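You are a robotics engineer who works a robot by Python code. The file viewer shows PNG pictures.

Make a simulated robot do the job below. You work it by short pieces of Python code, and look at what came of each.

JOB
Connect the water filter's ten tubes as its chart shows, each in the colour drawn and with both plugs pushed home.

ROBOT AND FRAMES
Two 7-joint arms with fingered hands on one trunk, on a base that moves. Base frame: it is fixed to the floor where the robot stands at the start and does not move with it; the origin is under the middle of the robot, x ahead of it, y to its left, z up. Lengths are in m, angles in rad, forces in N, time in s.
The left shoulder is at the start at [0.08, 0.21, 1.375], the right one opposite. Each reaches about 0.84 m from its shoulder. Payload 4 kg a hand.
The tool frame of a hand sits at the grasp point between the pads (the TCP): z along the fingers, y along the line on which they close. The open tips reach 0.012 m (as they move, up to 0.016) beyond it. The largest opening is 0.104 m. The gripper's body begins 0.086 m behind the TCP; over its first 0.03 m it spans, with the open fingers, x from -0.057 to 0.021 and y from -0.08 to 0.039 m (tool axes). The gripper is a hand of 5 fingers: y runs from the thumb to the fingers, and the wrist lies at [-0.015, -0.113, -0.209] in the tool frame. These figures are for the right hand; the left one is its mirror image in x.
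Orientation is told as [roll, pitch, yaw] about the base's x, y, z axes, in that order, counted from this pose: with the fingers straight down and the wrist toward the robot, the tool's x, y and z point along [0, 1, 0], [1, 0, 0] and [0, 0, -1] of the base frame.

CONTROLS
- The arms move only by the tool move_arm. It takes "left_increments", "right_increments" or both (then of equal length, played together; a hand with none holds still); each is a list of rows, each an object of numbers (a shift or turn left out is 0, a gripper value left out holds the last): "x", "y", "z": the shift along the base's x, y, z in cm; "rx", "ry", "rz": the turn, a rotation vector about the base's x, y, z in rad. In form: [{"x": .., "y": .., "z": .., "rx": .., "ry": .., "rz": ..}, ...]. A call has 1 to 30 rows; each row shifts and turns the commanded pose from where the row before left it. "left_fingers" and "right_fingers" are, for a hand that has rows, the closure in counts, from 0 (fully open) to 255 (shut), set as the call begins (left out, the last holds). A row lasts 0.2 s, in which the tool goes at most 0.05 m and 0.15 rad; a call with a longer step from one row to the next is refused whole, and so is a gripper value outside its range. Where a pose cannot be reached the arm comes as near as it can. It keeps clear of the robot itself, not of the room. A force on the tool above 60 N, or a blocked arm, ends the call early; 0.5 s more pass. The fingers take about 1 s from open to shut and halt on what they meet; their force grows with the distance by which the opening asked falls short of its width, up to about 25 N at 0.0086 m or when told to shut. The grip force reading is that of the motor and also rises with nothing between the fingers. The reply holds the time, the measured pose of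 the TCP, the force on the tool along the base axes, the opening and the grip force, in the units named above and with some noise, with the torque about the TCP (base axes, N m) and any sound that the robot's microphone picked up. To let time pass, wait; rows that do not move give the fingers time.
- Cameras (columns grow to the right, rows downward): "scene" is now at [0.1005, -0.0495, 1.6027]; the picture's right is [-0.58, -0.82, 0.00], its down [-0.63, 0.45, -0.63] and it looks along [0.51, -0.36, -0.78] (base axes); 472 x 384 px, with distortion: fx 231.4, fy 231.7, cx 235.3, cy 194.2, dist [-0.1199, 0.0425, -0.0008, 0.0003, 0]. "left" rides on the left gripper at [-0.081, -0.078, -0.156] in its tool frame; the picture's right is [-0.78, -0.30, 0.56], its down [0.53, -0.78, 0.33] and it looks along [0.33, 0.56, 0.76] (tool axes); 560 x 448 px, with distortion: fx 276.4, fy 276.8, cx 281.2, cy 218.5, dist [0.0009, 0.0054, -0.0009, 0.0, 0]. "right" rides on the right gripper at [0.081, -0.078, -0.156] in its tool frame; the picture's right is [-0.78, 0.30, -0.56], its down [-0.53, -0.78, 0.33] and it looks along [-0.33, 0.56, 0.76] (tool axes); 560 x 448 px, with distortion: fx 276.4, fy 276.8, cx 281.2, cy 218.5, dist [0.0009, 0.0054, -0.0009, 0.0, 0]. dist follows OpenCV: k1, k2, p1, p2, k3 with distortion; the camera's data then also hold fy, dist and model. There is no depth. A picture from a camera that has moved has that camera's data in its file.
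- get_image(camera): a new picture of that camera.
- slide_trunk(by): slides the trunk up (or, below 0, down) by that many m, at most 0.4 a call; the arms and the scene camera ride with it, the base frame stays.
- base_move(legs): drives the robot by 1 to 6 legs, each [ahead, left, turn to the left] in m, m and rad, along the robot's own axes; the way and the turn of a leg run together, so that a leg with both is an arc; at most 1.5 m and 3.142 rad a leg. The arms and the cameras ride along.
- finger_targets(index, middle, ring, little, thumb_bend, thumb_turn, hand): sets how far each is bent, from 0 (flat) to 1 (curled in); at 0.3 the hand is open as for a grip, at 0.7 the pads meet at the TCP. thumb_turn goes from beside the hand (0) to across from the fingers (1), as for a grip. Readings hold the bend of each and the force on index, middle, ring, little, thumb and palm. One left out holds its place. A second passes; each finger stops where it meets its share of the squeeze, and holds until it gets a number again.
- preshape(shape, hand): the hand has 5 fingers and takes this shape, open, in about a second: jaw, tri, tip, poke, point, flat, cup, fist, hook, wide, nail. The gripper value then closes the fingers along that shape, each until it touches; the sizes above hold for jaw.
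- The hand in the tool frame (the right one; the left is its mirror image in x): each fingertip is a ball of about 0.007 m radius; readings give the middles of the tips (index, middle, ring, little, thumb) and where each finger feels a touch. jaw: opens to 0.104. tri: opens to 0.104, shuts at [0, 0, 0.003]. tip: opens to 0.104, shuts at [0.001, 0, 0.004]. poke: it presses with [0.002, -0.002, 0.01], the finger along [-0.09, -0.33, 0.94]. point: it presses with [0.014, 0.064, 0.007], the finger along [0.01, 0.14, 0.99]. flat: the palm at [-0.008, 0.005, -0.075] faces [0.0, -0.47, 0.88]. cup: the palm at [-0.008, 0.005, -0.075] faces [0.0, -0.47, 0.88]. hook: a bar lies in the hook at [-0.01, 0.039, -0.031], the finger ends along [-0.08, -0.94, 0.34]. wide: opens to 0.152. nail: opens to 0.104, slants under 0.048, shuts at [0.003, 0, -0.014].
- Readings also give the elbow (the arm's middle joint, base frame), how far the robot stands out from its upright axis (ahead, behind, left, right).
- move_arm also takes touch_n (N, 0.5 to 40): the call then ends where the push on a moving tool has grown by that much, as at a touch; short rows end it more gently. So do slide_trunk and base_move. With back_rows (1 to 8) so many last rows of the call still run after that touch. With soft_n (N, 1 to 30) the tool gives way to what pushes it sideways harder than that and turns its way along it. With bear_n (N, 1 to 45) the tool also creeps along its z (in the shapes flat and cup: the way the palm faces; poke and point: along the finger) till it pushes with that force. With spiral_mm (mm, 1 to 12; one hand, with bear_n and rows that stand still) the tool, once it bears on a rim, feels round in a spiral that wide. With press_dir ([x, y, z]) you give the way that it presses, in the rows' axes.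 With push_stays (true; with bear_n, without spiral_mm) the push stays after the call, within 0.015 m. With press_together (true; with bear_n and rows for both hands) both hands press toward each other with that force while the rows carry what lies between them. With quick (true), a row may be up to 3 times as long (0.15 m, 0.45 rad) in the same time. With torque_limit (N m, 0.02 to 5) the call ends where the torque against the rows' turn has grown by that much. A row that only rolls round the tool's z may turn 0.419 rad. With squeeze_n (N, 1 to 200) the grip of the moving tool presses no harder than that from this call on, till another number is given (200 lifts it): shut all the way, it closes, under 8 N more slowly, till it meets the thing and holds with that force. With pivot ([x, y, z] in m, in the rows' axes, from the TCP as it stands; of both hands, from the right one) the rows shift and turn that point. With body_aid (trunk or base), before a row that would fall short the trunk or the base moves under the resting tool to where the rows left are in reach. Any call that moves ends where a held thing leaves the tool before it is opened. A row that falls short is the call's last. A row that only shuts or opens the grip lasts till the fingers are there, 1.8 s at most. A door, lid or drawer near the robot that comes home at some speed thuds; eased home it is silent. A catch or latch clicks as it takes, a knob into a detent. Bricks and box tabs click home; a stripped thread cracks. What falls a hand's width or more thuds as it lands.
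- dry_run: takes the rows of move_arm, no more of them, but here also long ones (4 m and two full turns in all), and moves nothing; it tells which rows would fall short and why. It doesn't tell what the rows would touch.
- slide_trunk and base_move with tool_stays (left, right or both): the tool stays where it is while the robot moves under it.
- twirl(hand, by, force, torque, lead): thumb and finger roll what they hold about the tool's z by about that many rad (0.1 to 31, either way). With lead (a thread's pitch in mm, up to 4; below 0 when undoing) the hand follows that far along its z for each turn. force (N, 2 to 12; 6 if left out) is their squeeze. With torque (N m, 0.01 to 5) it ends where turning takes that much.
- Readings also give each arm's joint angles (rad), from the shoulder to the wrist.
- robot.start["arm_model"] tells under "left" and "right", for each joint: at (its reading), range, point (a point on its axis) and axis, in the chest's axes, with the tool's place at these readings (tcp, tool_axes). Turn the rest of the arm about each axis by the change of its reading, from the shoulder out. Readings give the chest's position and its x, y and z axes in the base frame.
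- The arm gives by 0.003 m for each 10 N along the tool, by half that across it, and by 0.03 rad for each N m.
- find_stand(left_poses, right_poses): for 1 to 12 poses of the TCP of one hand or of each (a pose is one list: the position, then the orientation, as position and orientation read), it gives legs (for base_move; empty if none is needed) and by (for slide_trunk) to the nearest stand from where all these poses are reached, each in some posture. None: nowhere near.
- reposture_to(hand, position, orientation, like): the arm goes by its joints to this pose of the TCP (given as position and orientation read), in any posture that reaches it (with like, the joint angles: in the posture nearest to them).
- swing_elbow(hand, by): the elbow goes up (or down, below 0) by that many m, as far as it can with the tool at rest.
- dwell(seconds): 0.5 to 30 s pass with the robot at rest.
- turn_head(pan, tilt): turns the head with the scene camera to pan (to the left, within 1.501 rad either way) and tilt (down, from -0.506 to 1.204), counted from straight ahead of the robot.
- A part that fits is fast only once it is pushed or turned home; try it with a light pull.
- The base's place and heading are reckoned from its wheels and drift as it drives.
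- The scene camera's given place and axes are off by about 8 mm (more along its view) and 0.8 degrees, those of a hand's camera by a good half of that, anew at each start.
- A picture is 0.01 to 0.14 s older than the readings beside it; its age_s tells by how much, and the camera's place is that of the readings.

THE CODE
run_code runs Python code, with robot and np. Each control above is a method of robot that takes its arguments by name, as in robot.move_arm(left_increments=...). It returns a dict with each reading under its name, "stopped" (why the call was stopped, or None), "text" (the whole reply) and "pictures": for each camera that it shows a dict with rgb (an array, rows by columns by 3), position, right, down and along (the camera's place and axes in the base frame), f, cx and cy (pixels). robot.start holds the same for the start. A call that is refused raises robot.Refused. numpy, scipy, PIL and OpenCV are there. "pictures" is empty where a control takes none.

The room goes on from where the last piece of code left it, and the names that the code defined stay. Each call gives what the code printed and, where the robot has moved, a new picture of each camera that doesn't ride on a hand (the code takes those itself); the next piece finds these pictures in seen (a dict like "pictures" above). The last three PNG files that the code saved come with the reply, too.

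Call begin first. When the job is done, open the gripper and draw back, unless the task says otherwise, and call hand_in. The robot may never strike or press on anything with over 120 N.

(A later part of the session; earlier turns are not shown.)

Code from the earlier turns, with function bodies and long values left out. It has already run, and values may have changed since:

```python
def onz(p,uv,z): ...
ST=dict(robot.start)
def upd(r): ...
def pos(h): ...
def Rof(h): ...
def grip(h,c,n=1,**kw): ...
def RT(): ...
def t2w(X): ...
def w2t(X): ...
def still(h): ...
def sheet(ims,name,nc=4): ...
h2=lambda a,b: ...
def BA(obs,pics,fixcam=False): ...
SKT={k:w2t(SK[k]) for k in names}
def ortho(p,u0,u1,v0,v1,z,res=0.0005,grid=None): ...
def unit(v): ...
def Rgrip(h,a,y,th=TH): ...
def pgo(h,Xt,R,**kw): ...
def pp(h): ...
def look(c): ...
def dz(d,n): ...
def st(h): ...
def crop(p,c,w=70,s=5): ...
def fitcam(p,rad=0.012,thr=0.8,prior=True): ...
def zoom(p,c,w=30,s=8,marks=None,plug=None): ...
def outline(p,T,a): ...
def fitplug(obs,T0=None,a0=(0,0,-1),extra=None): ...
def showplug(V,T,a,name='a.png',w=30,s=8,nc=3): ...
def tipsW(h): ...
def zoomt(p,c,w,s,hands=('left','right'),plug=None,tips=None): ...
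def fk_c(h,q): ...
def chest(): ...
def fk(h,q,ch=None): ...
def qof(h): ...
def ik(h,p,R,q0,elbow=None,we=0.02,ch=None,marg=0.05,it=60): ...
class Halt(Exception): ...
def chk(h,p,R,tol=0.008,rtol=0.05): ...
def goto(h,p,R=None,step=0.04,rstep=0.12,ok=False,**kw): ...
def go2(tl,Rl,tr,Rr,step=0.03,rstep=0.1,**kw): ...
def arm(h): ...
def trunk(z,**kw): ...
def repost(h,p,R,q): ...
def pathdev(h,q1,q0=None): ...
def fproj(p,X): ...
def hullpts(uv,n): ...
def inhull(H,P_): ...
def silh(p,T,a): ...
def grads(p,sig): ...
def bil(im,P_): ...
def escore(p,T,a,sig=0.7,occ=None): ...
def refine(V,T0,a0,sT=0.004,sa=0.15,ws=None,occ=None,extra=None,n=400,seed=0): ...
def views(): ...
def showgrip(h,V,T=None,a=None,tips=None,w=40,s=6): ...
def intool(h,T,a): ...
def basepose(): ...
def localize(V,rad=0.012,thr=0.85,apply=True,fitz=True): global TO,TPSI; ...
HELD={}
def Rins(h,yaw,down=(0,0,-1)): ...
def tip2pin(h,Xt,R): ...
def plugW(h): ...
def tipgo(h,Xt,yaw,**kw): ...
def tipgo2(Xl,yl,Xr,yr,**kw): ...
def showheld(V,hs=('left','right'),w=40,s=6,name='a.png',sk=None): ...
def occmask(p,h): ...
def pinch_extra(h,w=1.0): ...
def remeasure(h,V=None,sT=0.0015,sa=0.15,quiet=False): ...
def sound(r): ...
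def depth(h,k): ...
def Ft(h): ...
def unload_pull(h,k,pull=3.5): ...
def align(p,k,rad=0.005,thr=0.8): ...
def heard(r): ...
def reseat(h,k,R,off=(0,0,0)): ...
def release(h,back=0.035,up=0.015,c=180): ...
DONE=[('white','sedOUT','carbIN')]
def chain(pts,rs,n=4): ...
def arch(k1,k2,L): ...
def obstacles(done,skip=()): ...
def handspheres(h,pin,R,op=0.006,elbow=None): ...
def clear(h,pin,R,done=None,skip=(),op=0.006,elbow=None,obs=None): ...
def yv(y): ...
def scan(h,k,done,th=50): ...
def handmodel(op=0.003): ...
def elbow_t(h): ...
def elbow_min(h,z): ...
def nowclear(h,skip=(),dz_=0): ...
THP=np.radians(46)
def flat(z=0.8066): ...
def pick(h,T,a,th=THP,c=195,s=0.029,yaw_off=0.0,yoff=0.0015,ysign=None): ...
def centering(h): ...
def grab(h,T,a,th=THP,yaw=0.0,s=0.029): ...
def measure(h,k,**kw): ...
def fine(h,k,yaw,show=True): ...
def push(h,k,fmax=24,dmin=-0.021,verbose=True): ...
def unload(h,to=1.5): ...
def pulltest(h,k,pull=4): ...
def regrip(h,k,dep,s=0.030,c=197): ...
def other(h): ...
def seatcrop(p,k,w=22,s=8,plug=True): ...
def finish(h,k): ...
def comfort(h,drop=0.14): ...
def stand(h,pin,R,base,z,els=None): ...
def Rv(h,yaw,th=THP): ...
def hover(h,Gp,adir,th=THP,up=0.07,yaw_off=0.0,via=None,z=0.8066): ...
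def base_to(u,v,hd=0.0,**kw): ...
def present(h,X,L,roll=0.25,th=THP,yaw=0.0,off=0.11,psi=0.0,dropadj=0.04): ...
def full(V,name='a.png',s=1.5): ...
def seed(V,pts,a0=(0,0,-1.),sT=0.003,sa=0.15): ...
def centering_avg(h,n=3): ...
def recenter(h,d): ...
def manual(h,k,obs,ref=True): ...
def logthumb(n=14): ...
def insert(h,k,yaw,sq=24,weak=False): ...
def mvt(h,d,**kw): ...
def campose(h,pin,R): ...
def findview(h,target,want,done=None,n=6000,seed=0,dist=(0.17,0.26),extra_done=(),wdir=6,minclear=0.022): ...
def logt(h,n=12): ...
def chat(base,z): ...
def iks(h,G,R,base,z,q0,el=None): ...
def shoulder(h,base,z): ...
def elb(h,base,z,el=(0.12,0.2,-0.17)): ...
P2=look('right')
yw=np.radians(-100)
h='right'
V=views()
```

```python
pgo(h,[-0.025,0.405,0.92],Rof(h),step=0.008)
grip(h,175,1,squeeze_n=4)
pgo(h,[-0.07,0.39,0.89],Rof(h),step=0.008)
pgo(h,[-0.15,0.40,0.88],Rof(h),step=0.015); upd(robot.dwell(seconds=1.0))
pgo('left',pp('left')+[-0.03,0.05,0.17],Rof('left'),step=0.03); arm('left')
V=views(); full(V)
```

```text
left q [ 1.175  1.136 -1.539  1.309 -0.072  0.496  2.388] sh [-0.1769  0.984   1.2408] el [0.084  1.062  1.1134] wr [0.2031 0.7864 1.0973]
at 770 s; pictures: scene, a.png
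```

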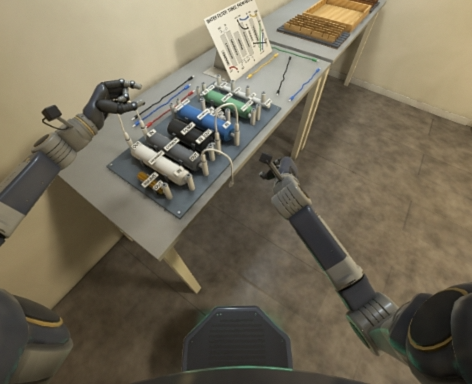

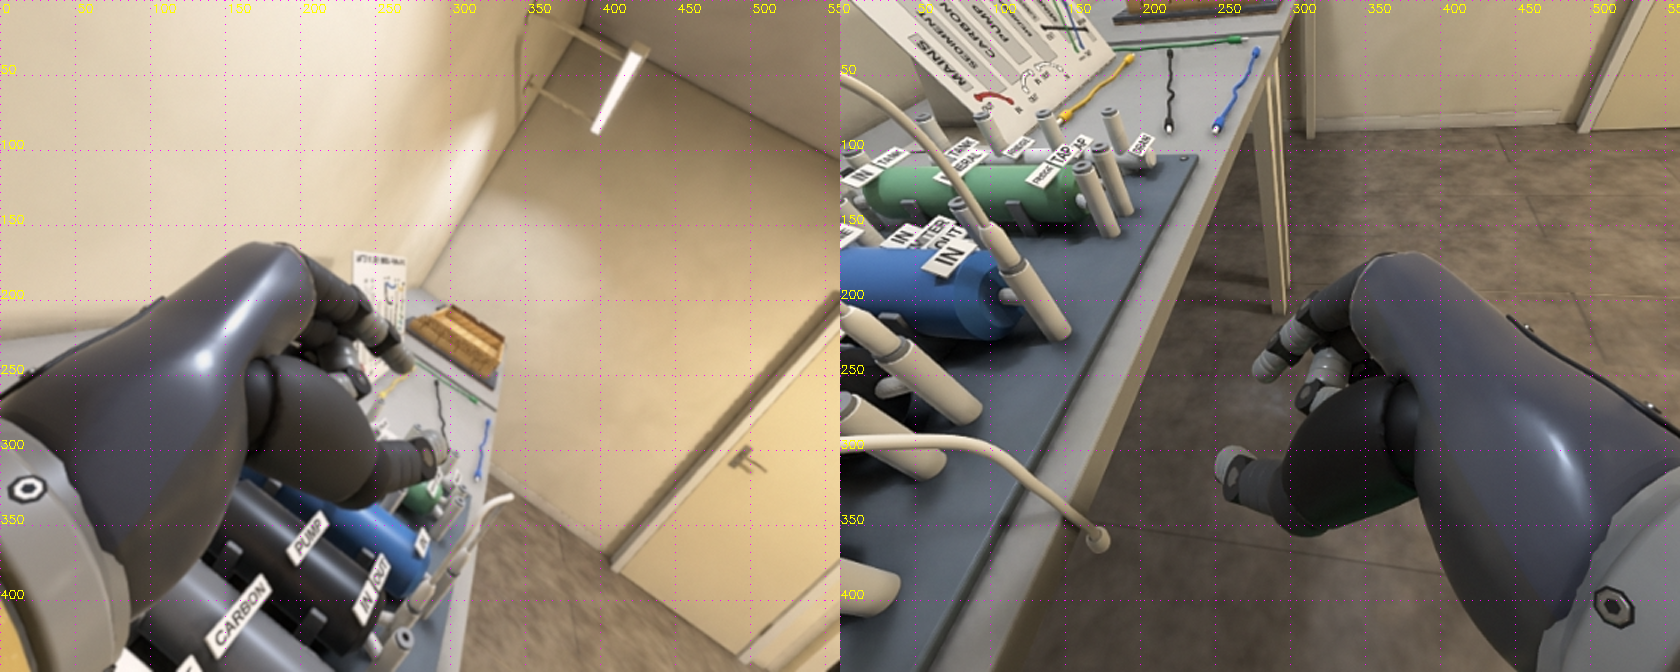

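```python
pgo('left',pp('left')+[0,0.0,0.06],Rof('left'),step=0.03)
trunk(1.07); print(pp('left'),pp('right')); still('right'); P1=look('right')
TH2=np.radians(70); YG=np.radians(-120)
R=Rgrip('right',[0.27,-0.04,-0.96],yv(YG),TH2)
iks('right',[-0.028,0.41,0.75],R,basepose(),1.07,qof('right'))
pgo('right',[-0.10,0.445,0.755],R,step=0.02,rstep=0.08); still('right'); arm('right'); P2=look('right')
full([P1,P2])
```

```text
[0.1631 0.5461 1.0091] [-0.1502  0.4007  0.7119]
right z 1.07 [-0.47  0.35 -0.2   1.1  -1.44 -0.82  2.95] e0.091 m0.05 el [-0.45  0.7   0.78] wr [-0.16  0.61  0.76]
Traceback (most recent call last):
  File "code139", line 6, in <module>
    pgo('right',[-0.10,0.445,0.755],R,step=0.02,rstep=0.08); still('right'); arm('right'); P2=look('right')
    ~~~^^^^^^^^^^^^^^^^^^^^^^^^^^^^^^^^^^^^^^^^^^^^^^^^^^^^
  File "code15", line 9, in pgo
    def pgo(h,Xt,R,**kw): return goto(h,t2w(Xt)-R@PIN[h],R,**kw)
                                 ~~~~^^^^^^^^^^^^^^^^^^^^^^^^^^^
  File "code33", line 14, in goto
    if not ok: chk(h,p,R)
               ~~~^^^^^^^
  File "code33", line 5, in chk
    if np.linalg.norm(e)>tol or np.linalg.norm(er)>rtol: raise Halt(f'{h} short {e} {er} q={qof(h)}')
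                                                         ^^^^^^^^^^^^^^^^^^^^^^^^^^^^^^^^^^^^^^^^^^^^
Halt: right short [-0.0049 -0.0019 -0.0052] [0.0315 0.0715 0.0348] q=[ 0.213  0.079 -0.876  1.478 -1.314 -0.819  2.997]
at 777 s; pictures: scene
```

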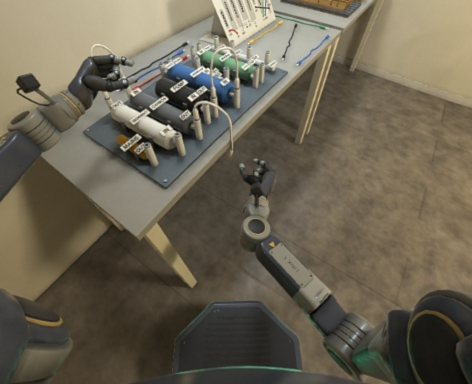

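```python
bp=basepose()
for th,yg in [(70,-120),(70,-105),(60,-115)]:
    R=Rgrip('right',[0.27,-0.04,-0.96],yv(np.radians(yg)),np.radians(th)); print(th,yg)
    for z in (1.07,0.98):
        for el in [(0.1,0.05,-0.27),(0.1,0.2,-0.2)]:
            iks('right',[-0.028,0.41,0.75],R,bp,z,[0.3,0.5,-1.0,1.4,-0.6,-0.8,2.3],elb('right',bp,z,el))
    for z in (1.2,1.12): iks('right',SKT['pumpIN']+[0,0,0.02],Rv('right',np.radians(-100),np.radians(th)),bp,z,[0.3,0.5,-1.0,1.4,-0.6,-0.8,2.3],elb('right',bp,z,(0.1,0.1,-0.25)))
    ob=obstacles(DONE+[('white','carbOUT','pumpIN')],['pumpIN'])
    print([(y,)+clear('right',SKT['pumpIN']+[0,0,0.013],Rv('right',np.radians(y),np.radians(th)),obs=ob) for y in (-110,-100,-90,-80)])
```

```text
70 -120
right z 1.07 [-0.18  0.39 -0.66  1.11 -1.27 -0.94  2.95] e0.101 m0.05 el [-0.46  0.66  0.79] wr [-0.16  0.61  0.76]
right z 1.07 [-0.04  0.45 -0.92  1.11 -1.16 -1.01  2.95] e0.113 m0.05 el [-0.46  0.64  0.8 ] wr [-0.16  0.61  0.76]
right z 0.98 [-0.02  0.49 -0.86  1.37 -0.99 -1.08  2.95] e0.003 m0.05 el [-0.46  0.63  0.71] wr [-0.16  0.61  0.76]
right z 0.98 [ 0.09  0.57 -1.09  1.37 -0.9  -1.16  2.95] e0.025 m0.05 el [-0.46  0.6   0.72] wr [-0.16  0.61  0.76]
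right z 1.2 [-0.09  0.68 -0.88  1.04 -0.71 -0.73  2.69] e0.000 m0.31 el [-0.42  0.6   0.96] wr [-0.12  0.56  0.96]
right z 1.12 [-0.08  0.73 -0.81  1.23 -0.5  -0.86  2.41] e0.000 m0.59 el [-0.41  0.59  0.89] wr [-0.12  0.56  0.96]
[(-110, -0.003, 'thumb', 'plug carbOUT'), (-100, 0.005, 'index', 'plug pumpIN'), (-90, 0.001, 'index', 'plug pumpOUT'), (-80, -0.003, 'index', 'plug pumpOUT')]
70 -105
right z 1.07 [ 0.13  0.34 -0.86  1.17 -1.42 -0.59  2.95] e0.119 m0.05 el [-0.49  0.66  0.78] wr [-0.21  0.57  0.75]
right z 1.07 [ 0.26  0.4  -1.09  1.17 -1.32 -0.67  2.95] e0.128 m0.05 el [-0.5   0.63  0.79] wr [-0.21  0.57  0.75]
right z 0.98 [ 0.26  0.43 -1.01  1.44 -0.97 -0.71  2.87] e0.000 m0.13 el [-0.5   0.63  0.7 ] wr [-0.21  0.57  0.75]
right z 0.98 [ 0.38  0.54 -1.26  1.44 -0.9  -0.81  2.95] e0.011 m0.05 el [-0.5   0.59  0.72] wr [-0.21  0.57  0.75]
right z 1.2 [-0.09  0.68 -0.88  1.04 -0.71 -0.73  2.69] e0.000 m0.31 el [-0.42  0.6   0.96] wr [-0.12  0.56  0.96]
right z 1.12 [-0.08  0.73 -0.81  1.23 -0.5  -0.86  2.41] e0.000 m0.59 el [-0.41  0.59  0.89] wr [-0.12  0.56  0.96]
[(-110, -0.003, 'thumb', 'plug carbOUT'), (-100, 0.005, 'index', 'plug pumpIN'), (-90, 0.001, 'index', 'plug pumpOUT'), (-80, -0.003, 'index', 'plug pumpOUT')]
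60 -115
right z 1.07 [ 0.08  0.45 -0.98  1.24 -0.93 -0.94  2.94] e0.000 m0.06 el [-0.47  0.63  0.8 ] wr [-0.18  0.6   0.8 ]
right z 1.07 [ 0.17  0.53 -1.19  1.24 -0.84 -1.01  2.95] e0.019 m0.05 el [-0.48  0.6   0.81] wr [-0.18  0.6   0.8 ]
right z 0.98 [ 0.03  0.5  -0.84  1.47 -0.76 -1.05  2.62] e0.000 m0.39 el [-0.46  0.62  0.71] wr [-0.18  0.6   0.8 ]
right z 0.98 [ 0.26  0.76 -1.37  1.47 -0.53 -1.23  2.88] e0.000 m0.12 el [-0.47  0.54  0.76] wr [-0.18  0.6   0.8 ]
right z 1.2 [-0.13  0.73 -0.82  1.06 -0.47 -0.86  2.37] e0.000 m0.63 el [-0.4   0.59  0.97] wr [-0.11  0.56  1.  ]
right z 1.12 [-0.13  0.8  -0.74  1.22 -0.34 -1.02  2.17] e0.000 m0.83 el [-0.39  0.58  0.9 ] wr [-0.11  0.56  1.  ]
[(-110, -0.001, 'thumb', 'arch carbOUT'), (-100, 0.004, 'index', 'plug pumpOUT'), (-90, -0.0, 'index', 'plug pumpOUT'), (-80, -0.004, 'index', 'plug pumpOUT')]
at 777 s; pictures: none, as the robot has not moved
```

```python
TH2=np.radians(62); YG=np.radians(-112)
R=Rgrip('right',[0.27,-0.04,-0.96],yv(YG),TH2)
pgo('left',pp('left')+[0,0.0,0.04],Rof('left'),step=0.03); arm('left')
pgo('right',[-0.11,0.44,0.80],Rgrip('right',[0.27,-0.04,-0.96],yv(YG),THP),step=0.02,rstep=0.08)
trunk(1.02); print(pp('left'))
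pgo('right',[-0.10,0.44,0.755],R,step=0.02,rstep=0.08); still('right'); arm('right'); P2=look('right')
T0_,a0_=t2w([-0.0195,0.4105,0.7228]),RT()@np.array([0.2732,-0.0275,-0.9616])
T,a=refine([P1,P2],T0_,a0_,sT=0.008,sa=0.12,n=1200); showplug([P1,P2],T,a)
```

```text
left q [ 1.189  1.395 -1.52   1.412  0.009  0.398  2.574] sh [-0.1774  0.9835  1.0704] el [0.1052 1.0705 1.0163] wr [0.203  0.7863 1.0265]
[0.1638 0.5466 0.9996]
right q [ 0.206  0.08  -0.777  1.682 -0.981 -0.731  2.545] sh [-0.521   0.7412  1.0237] el [-0.5306  0.7265  0.7236] wr [-0.2583  0.6196  0.793 ]
refine [-0.0235  0.4311  0.7199] [ 0.3034 -0.0641 -0.9507] [np.float64(0.47), np.float64(0.43)]
at 782 s; pictures: scene, a.png
```

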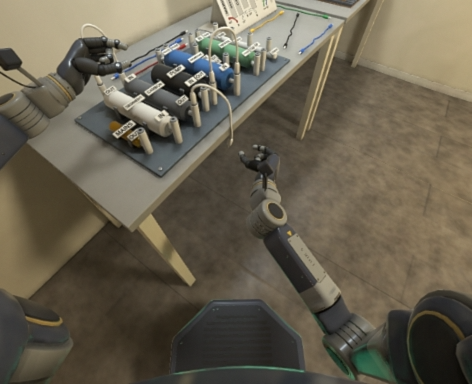

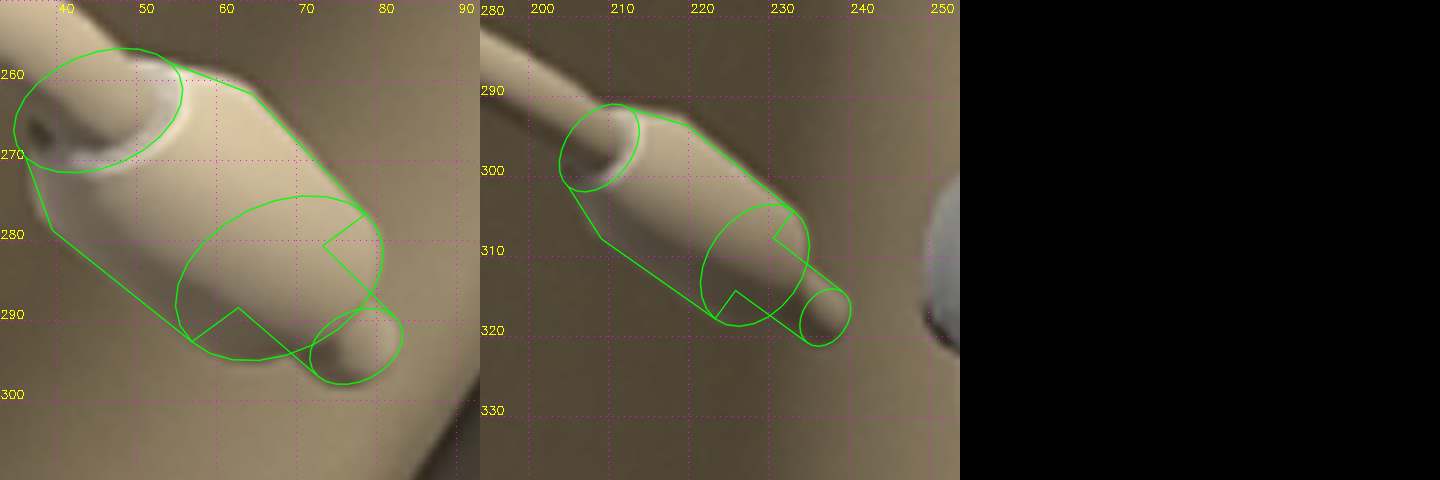

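```python
h='right'; R=Rgrip(h,a@RT(),yv(YG),TH2); b=unit((R[:,2]@RT())*[1,1,0]); yo=(R[:,1]@RT())*0.002; SS=0.029
G=w2t(T-a*SS)+yo
iks(h,G,R,basepose(),1.02,qof(h))
pgo(h,G-b*0.03,R,step=0.02); still(h); P3=look(h)
T,a=refine([P1,P2,P3],T,a,sT=0.002,sa=0.06); G=w2t(T-a*SS)+yo
pgo(h,G-b*0.002,R,step=0.006,touch_n=3); upd(robot.dwell(seconds=0.6)); arm(h)
P4=look(h); T,a=refine([P1,P3,P4],T,a,sT=0.0015,sa=0.05); G=w2t(T-a*SS)+yo; print('adj',G-pp(h))
pgo(h,G,R,step=0.004); grip(h,255,1,squeeze_n=4); st(h); HELD[h]=((T-pos(h))@Rof(h),a@Rof(h)); print('centering',centering_avg(h))
P5=look(h); sheet(showgrip(h,[P4,P5],T,a,w=45),'a.png',2)
```

```text
right z 1.02 [ 0.05  0.35 -0.85  1.41 -1.02 -0.88  2.84] e0.000 m0.16 el [-0.49  0.66  0.74] wr [-0.19  0.61  0.78]
refine [-0.0232  0.431   0.7197] [ 0.3129 -0.071  -0.9471] [np.float64(0.47), np.float64(0.42), np.float64(0.34)]
right q [ 0.03   0.325 -0.806  1.419 -1.04  -0.857  2.819] sh [-0.5208  0.7411  1.0237] el [-0.4879  0.664   0.735 ] wr [-0.1946  0.6123  0.7763]
refine [-0.0224  0.4309  0.7186] [ 0.3119 -0.0672 -0.9477] [np.float64(0.46), np.float64(0.35), np.float64(0.46)]
adj [ 0.0042  0.0004 -0.002 ]
right pp [-0.032   0.432   0.7461] F [0.2, -0.4, 0.0] gap 0.0063 gf 4.4 ff [4.8, 0.1, 0.0, 0.0, 4.7, 0.1] tips [0.0011, 0.0134, 0.0041] [0.0009, -0.012, 0.0033] [('right_touch', [[0.0005, 0.0071, 0.0038], None, None, None, [0.0003, -0.0055, 0.0046]])]
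centering [-0. -0. -0.]
at 789 s; pictures: scene, a.png
```

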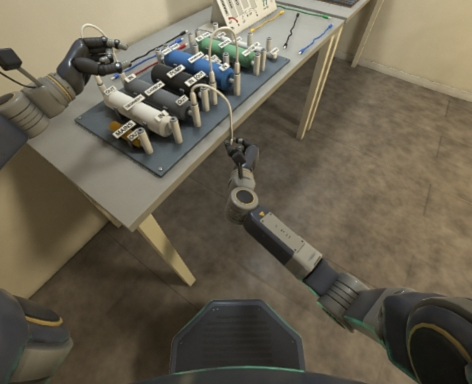

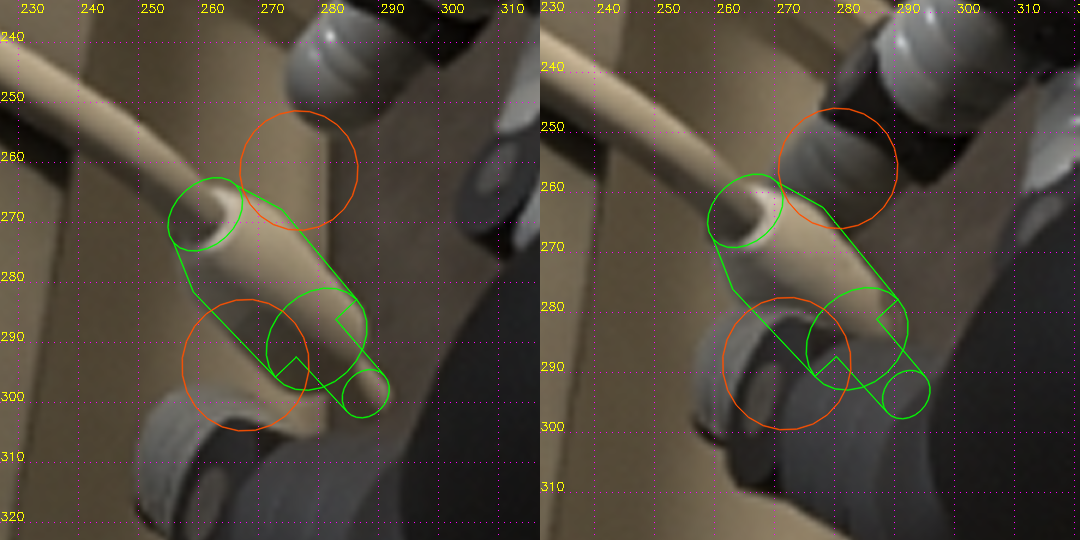

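```python
def logf(h,n=12):
    o=[]
    for i in range(n):
        r=still(h); tt=ST[h+'_touch']; tp_=np.array(ST[h+'_fingertips'])*1000; c=centering(h)
        o.append([ST['time_s'],ST[h+'_grip_force'],ST[h+'_finger forces'][0],ST[h+'_finger forces'][4],tp_[0,0],tp_[4,0],tp_[0,1],tp_[4,1],tp_[0,2],tp_[4,2]]+(list(c[[0,2]]*1000) if c is not None else [np.nan]*2))
        if r['stopped']: break
    o=np.array(o); o[:,0]-=o[0,0]
    for nm,row in zip('t gf fi ft ix tx iy ty iz tz cx cz'.split(),o.T): print(nm.ljust(3),' '.join('%5.1f'%x for x in row))
pgo(h,pp(h)+[-0.012,0,0.0],Rof(h),step=0.006)
for sq in (4,7,10):
    grip(h,255,1,squeeze_n=sq); print('squeeze',sq); logf(h,12)
```

```text
squeeze 4
t     0.0   0.3   0.6   0.9   1.2   1.5   1.8   2.1   2.4   2.7   3.0   3.3
gf    4.0   3.7   3.8   3.8   4.9   3.9   4.0   4.5   3.3   4.5   4.3   3.6
fi    4.9   4.9   4.9   4.9   4.9   4.9   4.9   4.9   4.9   4.9   4.9   4.9
ft    4.9   4.9   4.9   4.9   5.0   4.9   4.9   5.0   4.9   4.9   4.9   4.9
ix    1.1   1.1   1.1   1.1   1.1   1.1   1.1   1.1   1.1   1.1   1.1   1.1
tx    0.0   0.0   0.0   0.0   0.0   0.0   0.0   0.0   0.0   0.0   0.0   0.0
iy   13.4  13.4  13.4  13.4  13.4  13.4  13.4  13.4  13.4  13.4  13.4  13.4
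ty  -11.3 -11.3 -11.3 -11.3 -11.3 -11.3 -11.3 -11.3 -11.3 -11.3 -11.3 -11.3
iz    4.1   4.1   4.1   4.1   4.1   4.1   4.1   4.1   4.1   4.1   4.1   4.1
tz    3.8   3.8   3.8   3.8   3.8   3.8   3.8   3.8   3.8   3.8   3.8   3.8
cx   -1.0  -1.4  -0.5  -1.6  -1.3  -1.8  -1.2  -0.9  -1.8  -0.6  -0.9  -1.1
cz   -0.5  -0.4  -0.4   0.2   0.0  -0.8  -1.0   0.2   0.1  -0.5   0.7   0.5
squeeze 7
t     0.0   0.3   0.6   0.9   1.2   1.5   1.8   2.1   2.4   2.7   3.0   3.3
gf    7.0   7.1   7.3   7.0   7.7   7.4   7.5   6.6   7.4   6.9   7.0   6.6
fi    7.6   7.7   7.7   7.5   7.6   7.6   7.5   7.5   7.6   7.6   7.6   7.6
ft    7.6   7.6   7.6   7.6   7.6   7.6   7.5   7.6   7.7   7.5   7.6   7.7
ix    0.5   0.5   0.5   0.5   0.5   0.5   0.5   0.5   0.5   0.5   0.5   0.5
tx    0.8   0.8   0.8   0.8   0.8   0.8   0.8   0.8   0.8   0.8   0.8   0.8
iy   12.0  12.0  12.0  12.0  12.0  12.0  12.0  12.0  12.0  12.0  12.0  12.0
ty  -11.2 -11.2 -11.2 -11.2 -11.2 -11.2 -11.2 -11.2 -11.2 -11.2 -11.2 -11.2
iz    5.2   5.2   5.2   5.2   5.2   5.2   5.2   5.2   5.2   5.2   5.2   5.2
tz    3.6   3.6   3.6   3.6   3.6   3.6   3.6   3.6   3.6   3.6   3.6   3.6
cx    0.0  -0.9   0.1  -0.1   0.0   0.2  -0.1   0.4  -0.5   0.9  -0.8  -0.6
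cz   -0.2  -1.1  -0.9  -0.1  -1.5  -0.9  -0.9  -0.8  -1.4  -0.5  -0.5  -0.4
squeeze 10
t     0.0   0.3   0.6   0.9   1.2   1.5   1.8   2.1   2.4   2.7   3.0   3.3
gf   10.4  10.1  10.5   9.7  10.2   9.9  10.0   9.9  10.4   9.5  10.1   9.8
fi   10.4  10.4  10.3  10.4  10.4  10.4  10.4  10.3  10.3  10.5  10.8  10.8
ft   10.4  10.3  10.4  10.3  10.4  10.5  10.5  10.4  10.3  10.5  10.8  10.8
ix    0.9   0.9   0.9   0.9   0.9   0.9   0.9   0.9   0.9   0.9   0.9   0.9
tx   -0.1  -0.1  -0.1  -0.1  -0.1  -0.1  -0.1  -0.1  -0.1  -0.1   0.8   0.8
iy   11.1  11.1  11.1  11.1  11.1  11.1  11.1  11.1  11.1  11.1  11.1  11.1
ty  -10.4 -10.4 -10.4 -10.4 -10.4 -10.4 -10.4 -10.4 -10.4 -10.4 -10.1 -10.1
iz    4.3   4.3   4.3   4.3   4.3   4.3   4.3   4.3   4.3   4.3   4.3   4.3
tz    2.7   2.7   2.7   2.7   2.7   2.7   2.7   2.7   2.7   2.7   3.4   3.4
cx    0.2   0.3   0.9   1.9   1.1   0.7   1.1   0.7   0.8   0.8  -0.2   0.6
cz    1.2   0.3   0.7   0.4   1.5   1.4   0.7   0.9   1.6   0.9   0.9   0.9
at 802 s; pictures: scene
```

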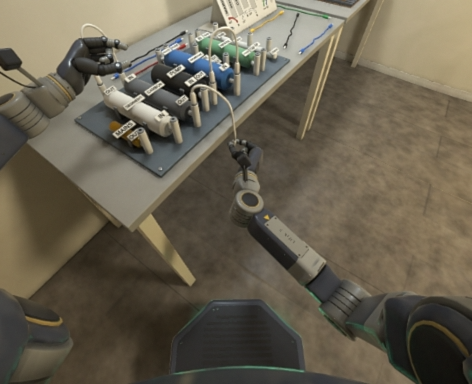

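```python
grip(h,255,1,squeeze_n=6); logf(h,4)
pgo(h,pp(h)+[-0.012,0,0.0],Rof(h),step=0.006)
trunk(1.11); logf(h,5); trunk(1.20); logf(h,8); print(pp(h)); P5=look(h); sheet(showgrip(h,[P5],*plugW(h),w=45),'a.png',1)
```

```text
t     0.0   0.3   0.6   0.9
gf    6.4   6.1   6.1   5.4
fi    6.6   6.6   6.7   6.6
ft    6.8   6.6   6.6   6.5
ix    0.9   0.9   0.9   0.9
tx    0.8   0.8   0.8   0.8
iy   12.4  12.4  12.4  12.4
ty  -10.1 -10.1 -10.1 -10.1
iz    4.0   4.0   4.0   4.0
tz    3.4   3.4   3.4   3.4
cx    1.3  -0.0   0.6   0.1
cz    1.4   0.9   1.5   0.9
t     0.0   0.3   0.6   0.9   1.2
gf    6.0   5.5   5.4   6.5   5.8
fi    6.6   6.6   6.6   6.7   6.6
ft    6.5   6.5   6.5   6.5   6.5
ix    0.9   0.9   0.9   0.9   0.9
tx    0.8   0.8   0.8   0.8   0.8
iy   12.4  12.4  12.4  12.4  12.4
ty  -10.1 -10.1 -10.1 -10.1 -10.1
iz    4.0   4.0   4.0   4.0   4.0
tz    3.4   3.4   3.4   3.4   3.4
cx    1.1   0.4   0.5  -0.5  -0.1
cz    0.5   0.7   0.7   0.4   0.8
t     0.0   0.3   0.6   0.9   1.2   1.5   1.8   2.1
gf    5.7   6.1   6.3   5.7   6.2   6.2   6.0   6.0
fi    6.6   6.6   6.6   6.6   6.5   6.6   6.5   6.6
ft    6.6   6.5   6.4   6.5   6.5   6.5   6.6   6.5
ix    0.9   0.9   0.9   0.9   0.9   0.9   0.9   0.9
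tx    0.8   0.8   0.8   0.8   0.8   0.8   0.8   0.8
iy   12.4  12.4  12.4  12.4  12.4  12.4  12.4  12.4
ty  -10.1 -10.1 -10.1 -10.1 -10.1 -10.1 -10.1 -10.1
iz    4.0   4.0   4.0   4.0   4.0   4.0   4.0   4.0
tz    3.4   3.4   3.4   3.4   3.4   3.4   3.4   3.4
cx    0.5   0.4   0.0   0.0   1.6  -0.5   0.1   0.7
cz    0.9   0.3   0.9   0.5   0.8   0.3   0.4   0.2
[-0.0565  0.4307  0.9259]
at 813 s; pictures: scene, a.png
```

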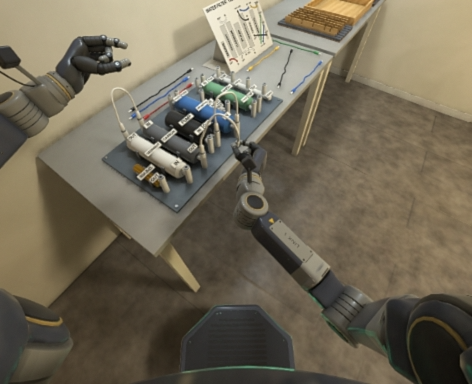

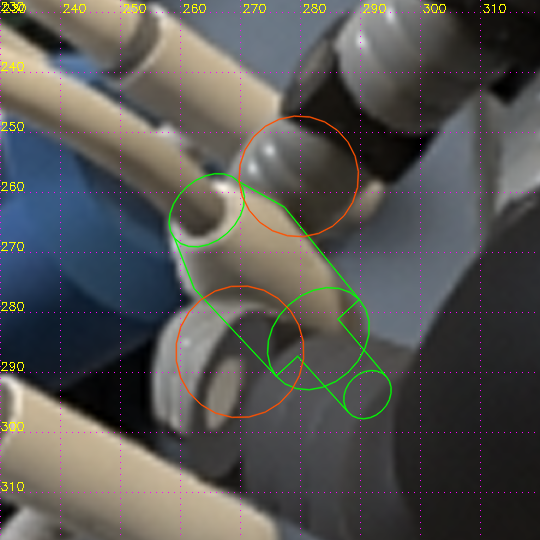

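```python
pin,Ro=r1
pgo('left',pin+[0,0.03,0.08],Ro,step=0.025,rstep=0.06); pgo('left',pin,Ro,step=0.02); arm('left')
yw=np.radians(-98)
tipgo(h,[0.0,0.41,0.905],yw,step=0.012,rstep=0.05); logf(h,4)
tipgo(h,SKT['pumpIN']+[-0.012,0,0.018],yw,step=0.01,rstep=0.05); logf(h,3); arm(h)
V=measure('right','pumpIN',sT=0.002,sa=0.2,n=500)
```

```text
left q [ 0.819  0.956 -1.398  0.707 -0.023  0.805  2.126] sh [-0.1769  0.9839  1.1993] el [0.0662 0.9697 1.023 ] wr [0.2321 0.7376 0.9281]
t     0.0   0.3   0.6   0.9
gf    5.8   5.5   6.1   6.3
fi    6.6   6.6   6.6   6.7
ft    6.4   6.5   6.5   6.6
ix    0.9   0.9   0.9   0.9
tx    0.8   0.8   0.8   0.8
iy   12.4  12.4  12.4  12.4
ty  -10.1 -10.1 -10.1 -10.1
iz    4.0   4.0   4.0   4.0
tz    3.4   3.4   3.4   3.4
cx    0.1  -0.6  -0.7   0.8
cz    1.0   1.1  -0.1  -0.3
t     0.0   0.3   0.6
gf    6.2   5.9   5.5
fi    6.5   6.6   6.6
ft    6.5   6.6   6.6
ix    0.9   0.9   0.9
tx    0.8   0.8   0.8
iy   12.4  12.4  12.4
ty  -10.1 -10.1 -10.1
iz    4.0   4.0   4.0
tz    3.4   3.4   3.4
cx    0.5   0.1   0.3
cz    1.3   0.8  -0.3
right q [-0.058  0.698 -0.82   1.197 -0.414 -0.864  2.265] sh [-0.5196  0.7421  1.203 ] el [-0.4182  0.5903  0.9642] wr [-0.1245  0.5576  1.0195]
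 align left ['pumpIN'] [ 2.1 -0.2 -1.5]
 align right ['limOUT'] [ 0.1  0.6 -0.8]
refine [0.0547 0.4137 0.9043] [ 0.1097 -0.0746 -0.9912] [np.float64(0.3), np.float64(0.42)]
right tip [-0.0194  0.0003  0.019 ] axis [-0.8138  0.0613  0.5779] theta 54.6 s_grip 0.0253 off [-0.0003  0.0024 -0.0007]
offset [-8.2 -2.  21.6]
at 822 s; pictures: scene, a.png
```

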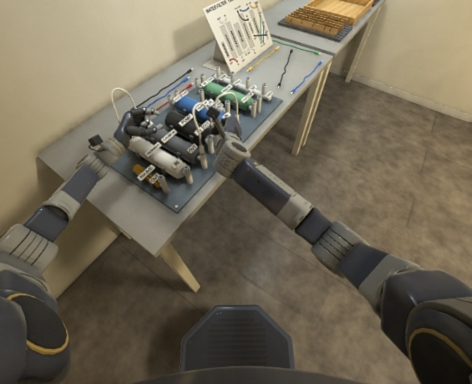

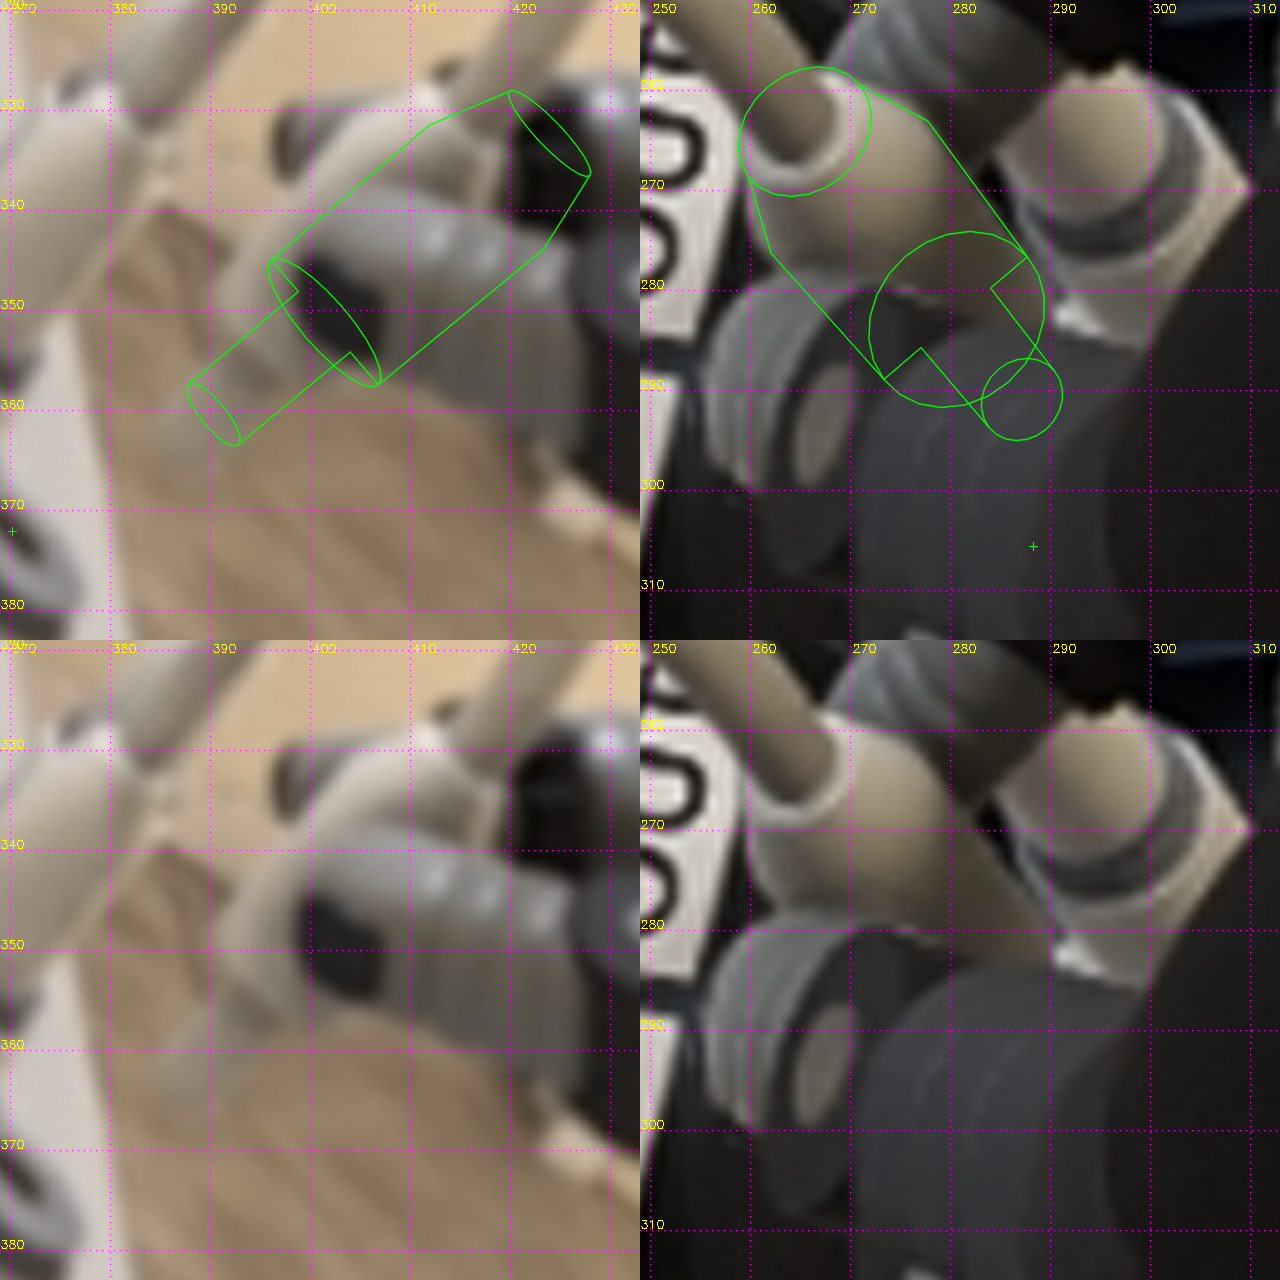

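```python
manual('right','pumpIN',[(0,0.0,(387,366)),(0,0.015,(396,355)),(0,0.044,(415.5,331.5)),(1,0.044,(264.5,263))])
```

```text
res [ 0.18  0.15  0.67 -0.43 -0.02  0.13  0.61  0.29  0.   -0.85 -1.91 -0.18]
refine [0.0555 0.4162 0.8988] [ 0.0308  0.0869 -0.9957] [np.float64(0.32), np.float64(0.43)]
right tip [-0.024  -0.0022  0.022 ] axis [-0.8665 -0.0874  0.4916] theta 60.4 s_grip 0.0308 off [-0.0018  0.0007 -0.0031]
offset [-7.4  0.5 16.1] [ 0.0308  0.0869 -0.9957]
at 822 s; pictures: a.png
```

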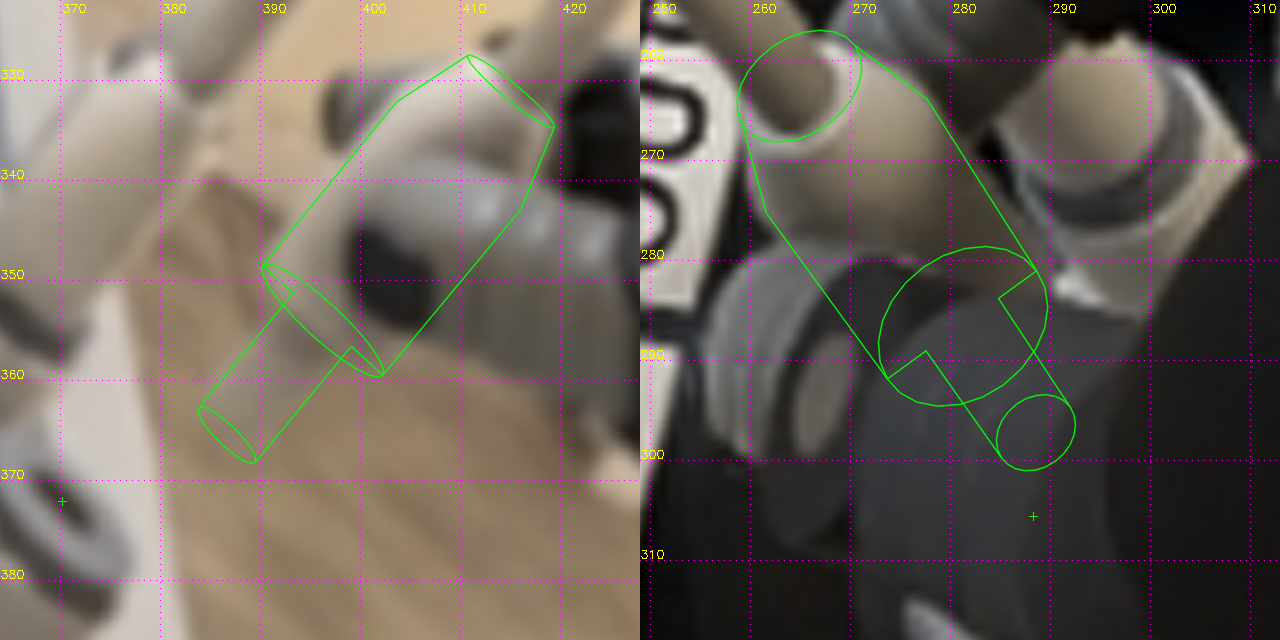

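```python
tipgo(h,SKT['pumpIN']+[0,0,0.008],yw,step=0.005,rstep=0.04); st(h)
V=measure('right','pumpIN',sT=0.0008,sa=0.04,n=200)
```

```text
right pp [0.0613 0.4174 0.923 ] F [0.9, 0.8, -0.1] gap 0.0051 gf 5.5 ff [6.6, 0.0, 0.0, 0.0, 6.5, 0.0] tips [0.0009, 0.0124, 0.004] [0.0008, -0.0101, 0.0034] [('right_touch', [[0.0008, 0.007, 0.0035], None, None, None, [0.0013, -0.0054, 0.004]])]
 align left none
 align right ['limOUT'] [0.1 0.1 0. ]
refine [0.0624 0.4157 0.8927] [-0.0103 -0.0265 -0.9996] [np.float64(0.38), np.float64(0.42)]
right tip [-0.025  -0.0012  0.0198] axis [-0.8722 -0.0573  0.4859] theta 60.9 s_grip 0.0305 off [-0.0007  0.0006 -0.0013]
offset [-0.4 -0.1 10. ]
at 824 s; pictures: scene, a.png
```

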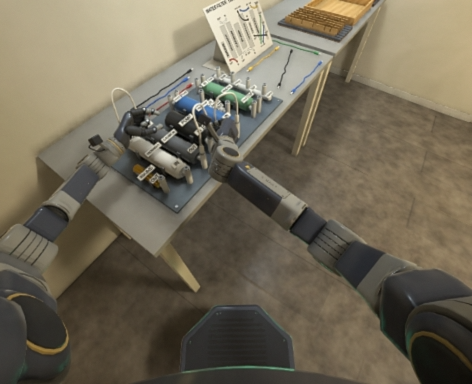

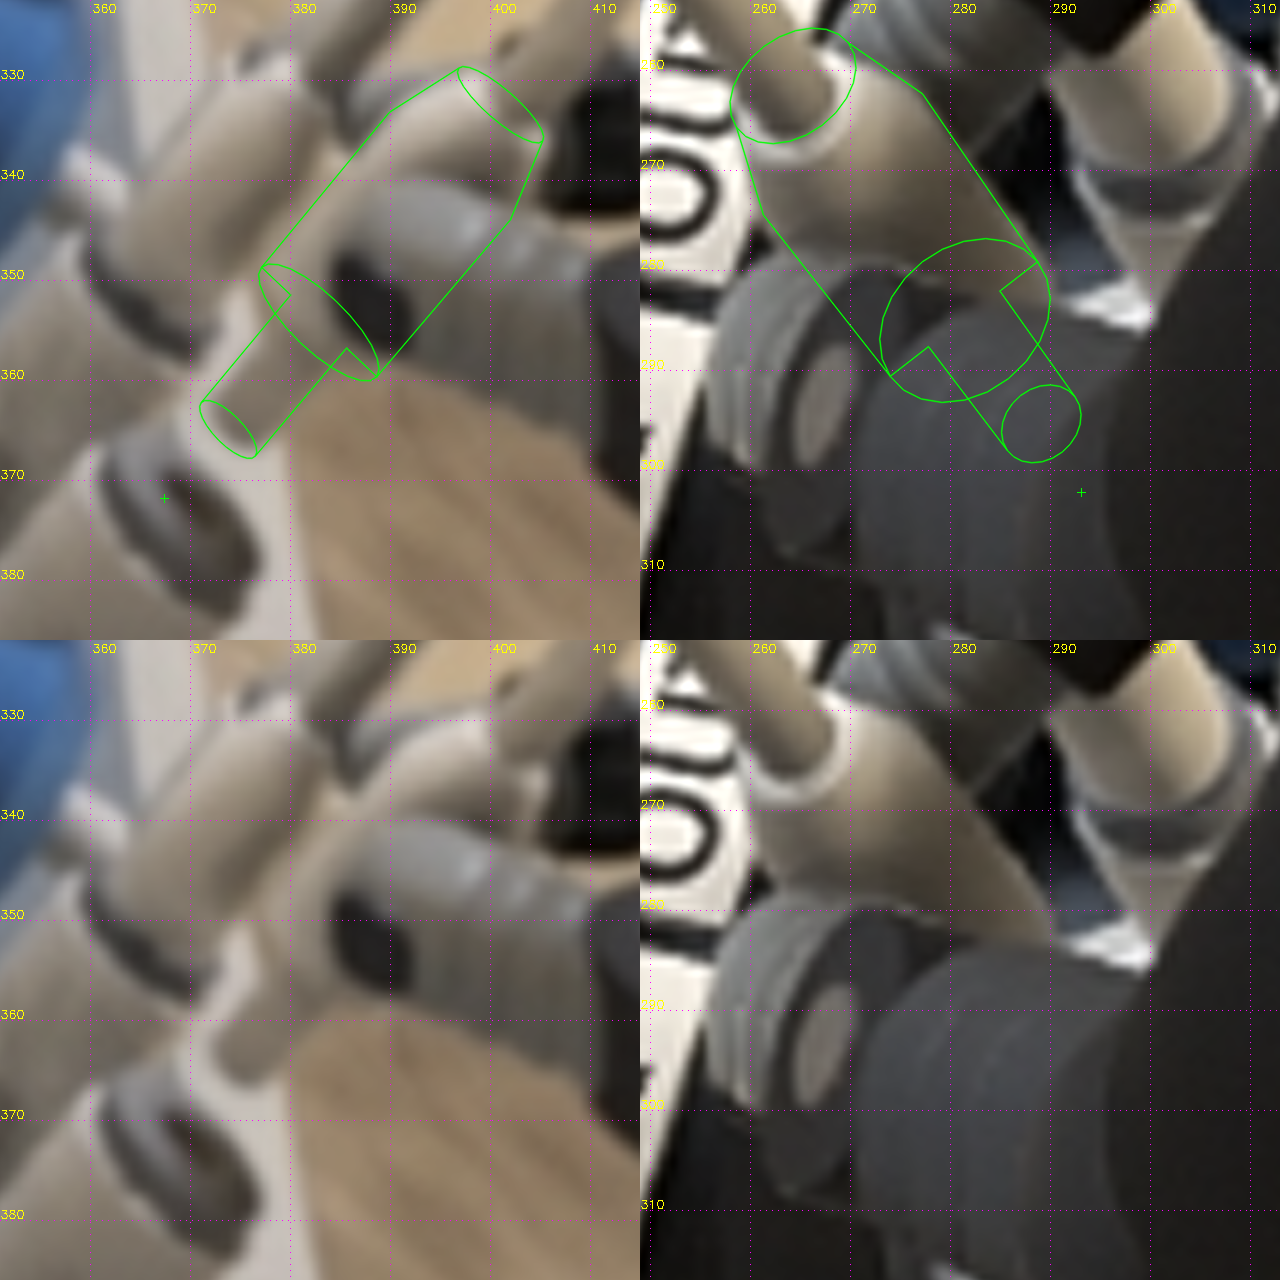

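```python
ALC={}
_align0=align
def align(p,k,rad=0.005,thr=0.8):
    q=_align0(p,k,rad,thr); c=ALC.get(p['cam'])
    if q is p:
        if c is not None and np.linalg.norm(c[0]-p['position'])<0.03:
            q=dict(p); q['position']=p['position']+c[1]; print('  reuse',np.round(c[1]@RT()*1000,1))
    else: ALC[p['cam']]=(p['position'].copy(),q['position']-p['position'])
    return q
ALC['left']=(V[0]['position'].copy(),RT()@np.array([0.0021,-0.0002,-0.0015]))
VA=[align(p,'pumpIN') for p in V[:2]]
manual('right','pumpIN',[(0,0.0,(373.9,365)),(0,0.015,(383,354.3)),(0,0.044,(400.5,333)),(1,0.044,(264.2,262.5))])
```

```text
align left none
  reuse [ 2.1 -0.2 -1.5]
 align right ['limOUT'] [0.1 0.1 0. ]
res [ 0.24 -0.01  0.01  0.17  0.45  0.19  0.19  0.06 -0.   -0.85 -1.41  0.1 ]
refine [0.0632 0.4128 0.8905] [-0.0221 -0.0779 -0.9967] [np.float64(0.39), np.float64(0.45)]
right tip [-0.0265  0.0014  0.022 ] axis [-0.8758 -0.0047  0.4827] theta 61.1 s_grip 0.0328 off [-0.0014 -0.0004 -0.0025]
offset [ 0.3 -2.9  7.8] [-0.0221 -0.0779 -0.9967]
at 824 s; pictures: a.png
```

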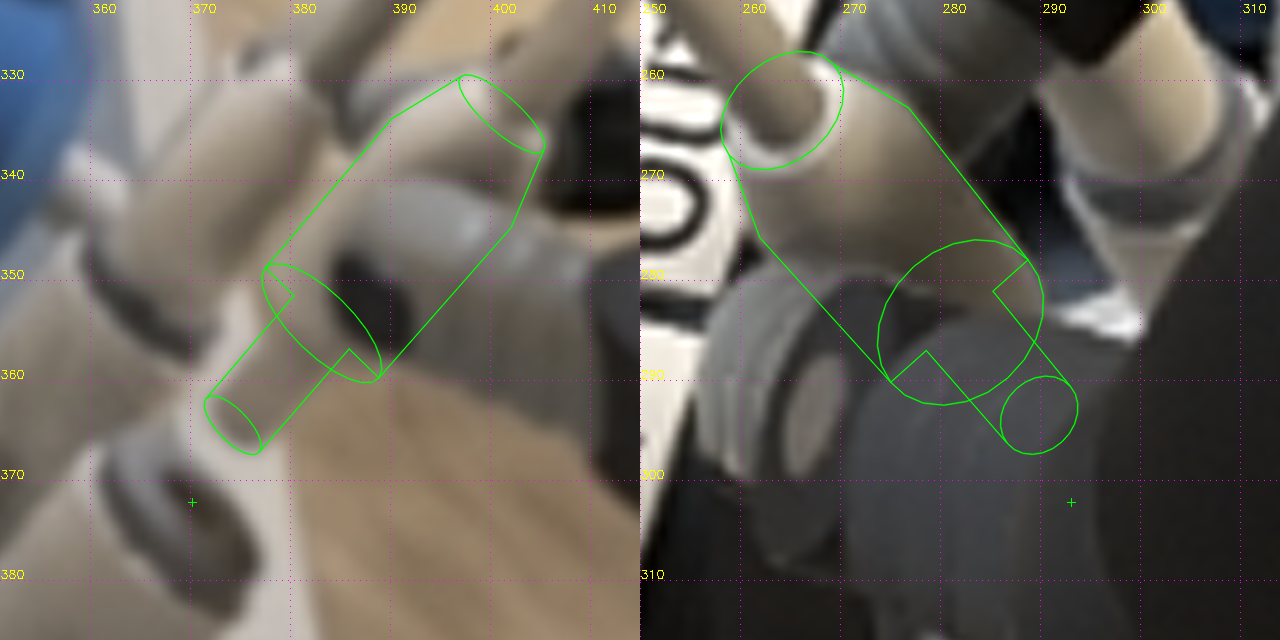

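```python
k='pumpIN'
tipgo(h,SKT[k]+[0,0.0,0.006],yw,step=0.003,rstep=0.03); tipgo(h,SKT[k]+[0,-0.0005,0.003],yw,step=0.003,rstep=0.03); print(np.round(depth(h,k)*1000,1))
res=push(h,k,fmax=5,dmin=-0.007); st(h)
V=views(); sheet([zoom(p,fproj(p,t2w(SKT[k]+[0,0,0.012])[None])[0],32,10) for p in V[:2]],'a.png',2)
```

```text
[ 0.8 -0.2  2.2]
push pumpIN rim 0.4/0 0.0/1 -1.1/3 -0.7/6 | lat [ 1.6 -1.4] [-0.1 -0.7]
right pp [0.0615 0.4163 0.9145] F [-0.3, -0.6, 5.7] gap 0.0053 gf 6.2 ff [7.1, 0.0, 0.0, 0.1, 6.9, 0.1] tips [0.0009, 0.0124, 0.004] [0.0015, -0.0109, 0.0038] [('right_touch', [[0.0013, 0.0071, 0.0036], None, None, None, [0.0025, -0.0057, 0.0045]])]
at 827 s; pictures: scene, a.png
```

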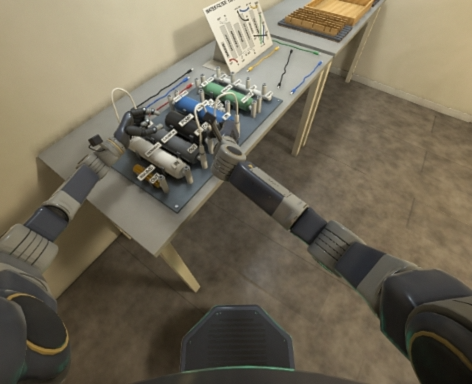

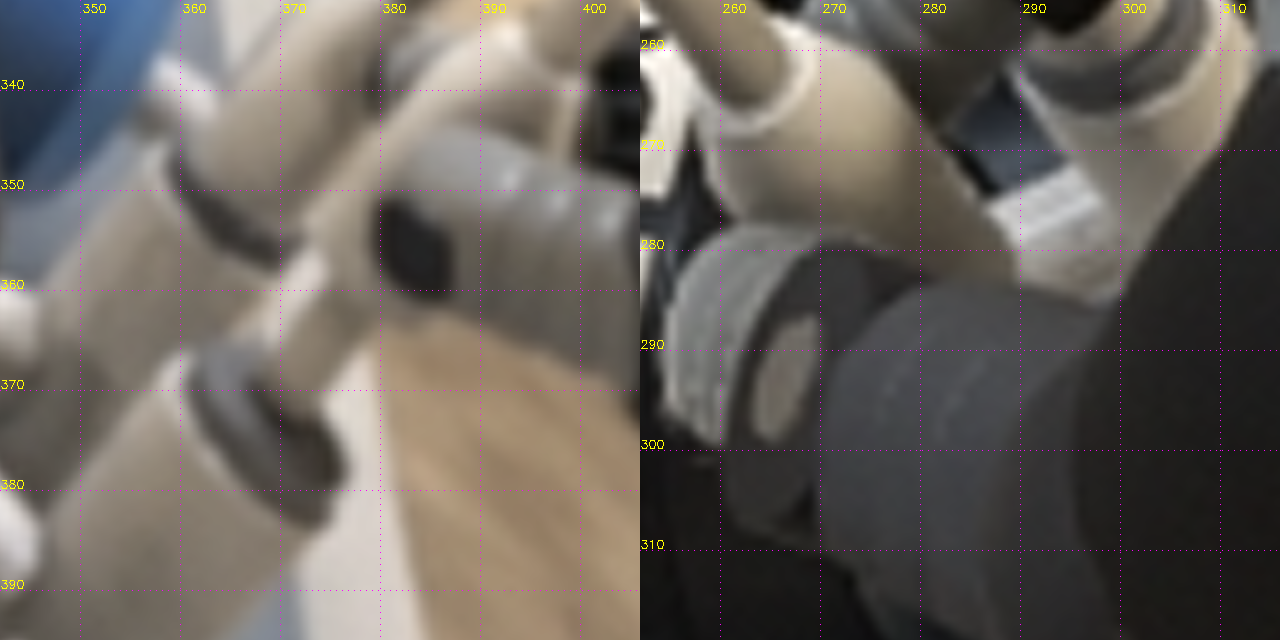

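```python
p=align(V[0],k); X=w2t(onz(p,(371.6,369.8),t2w(SKT[k])[2])); print('tip on rim',np.round((X-SKT[k])*1000,1), 'model',np.round(depth(h,k)*1000,1))
sheet([zoom(p,(371,368),16,24,plug=(t2w(X),np.array([0,0,-1.])),marks=[t2w(SKT[k])]),zoom(p,(371,368),16,24)],'a.png',2)
```

```text
align left none
  reuse [ 2.1 -0.2 -1.5]
tip on rim [-2.7 -5.9  0. ] model [ 1.6 -1.4 -0.7]
at 827 s; pictures: a.png
```

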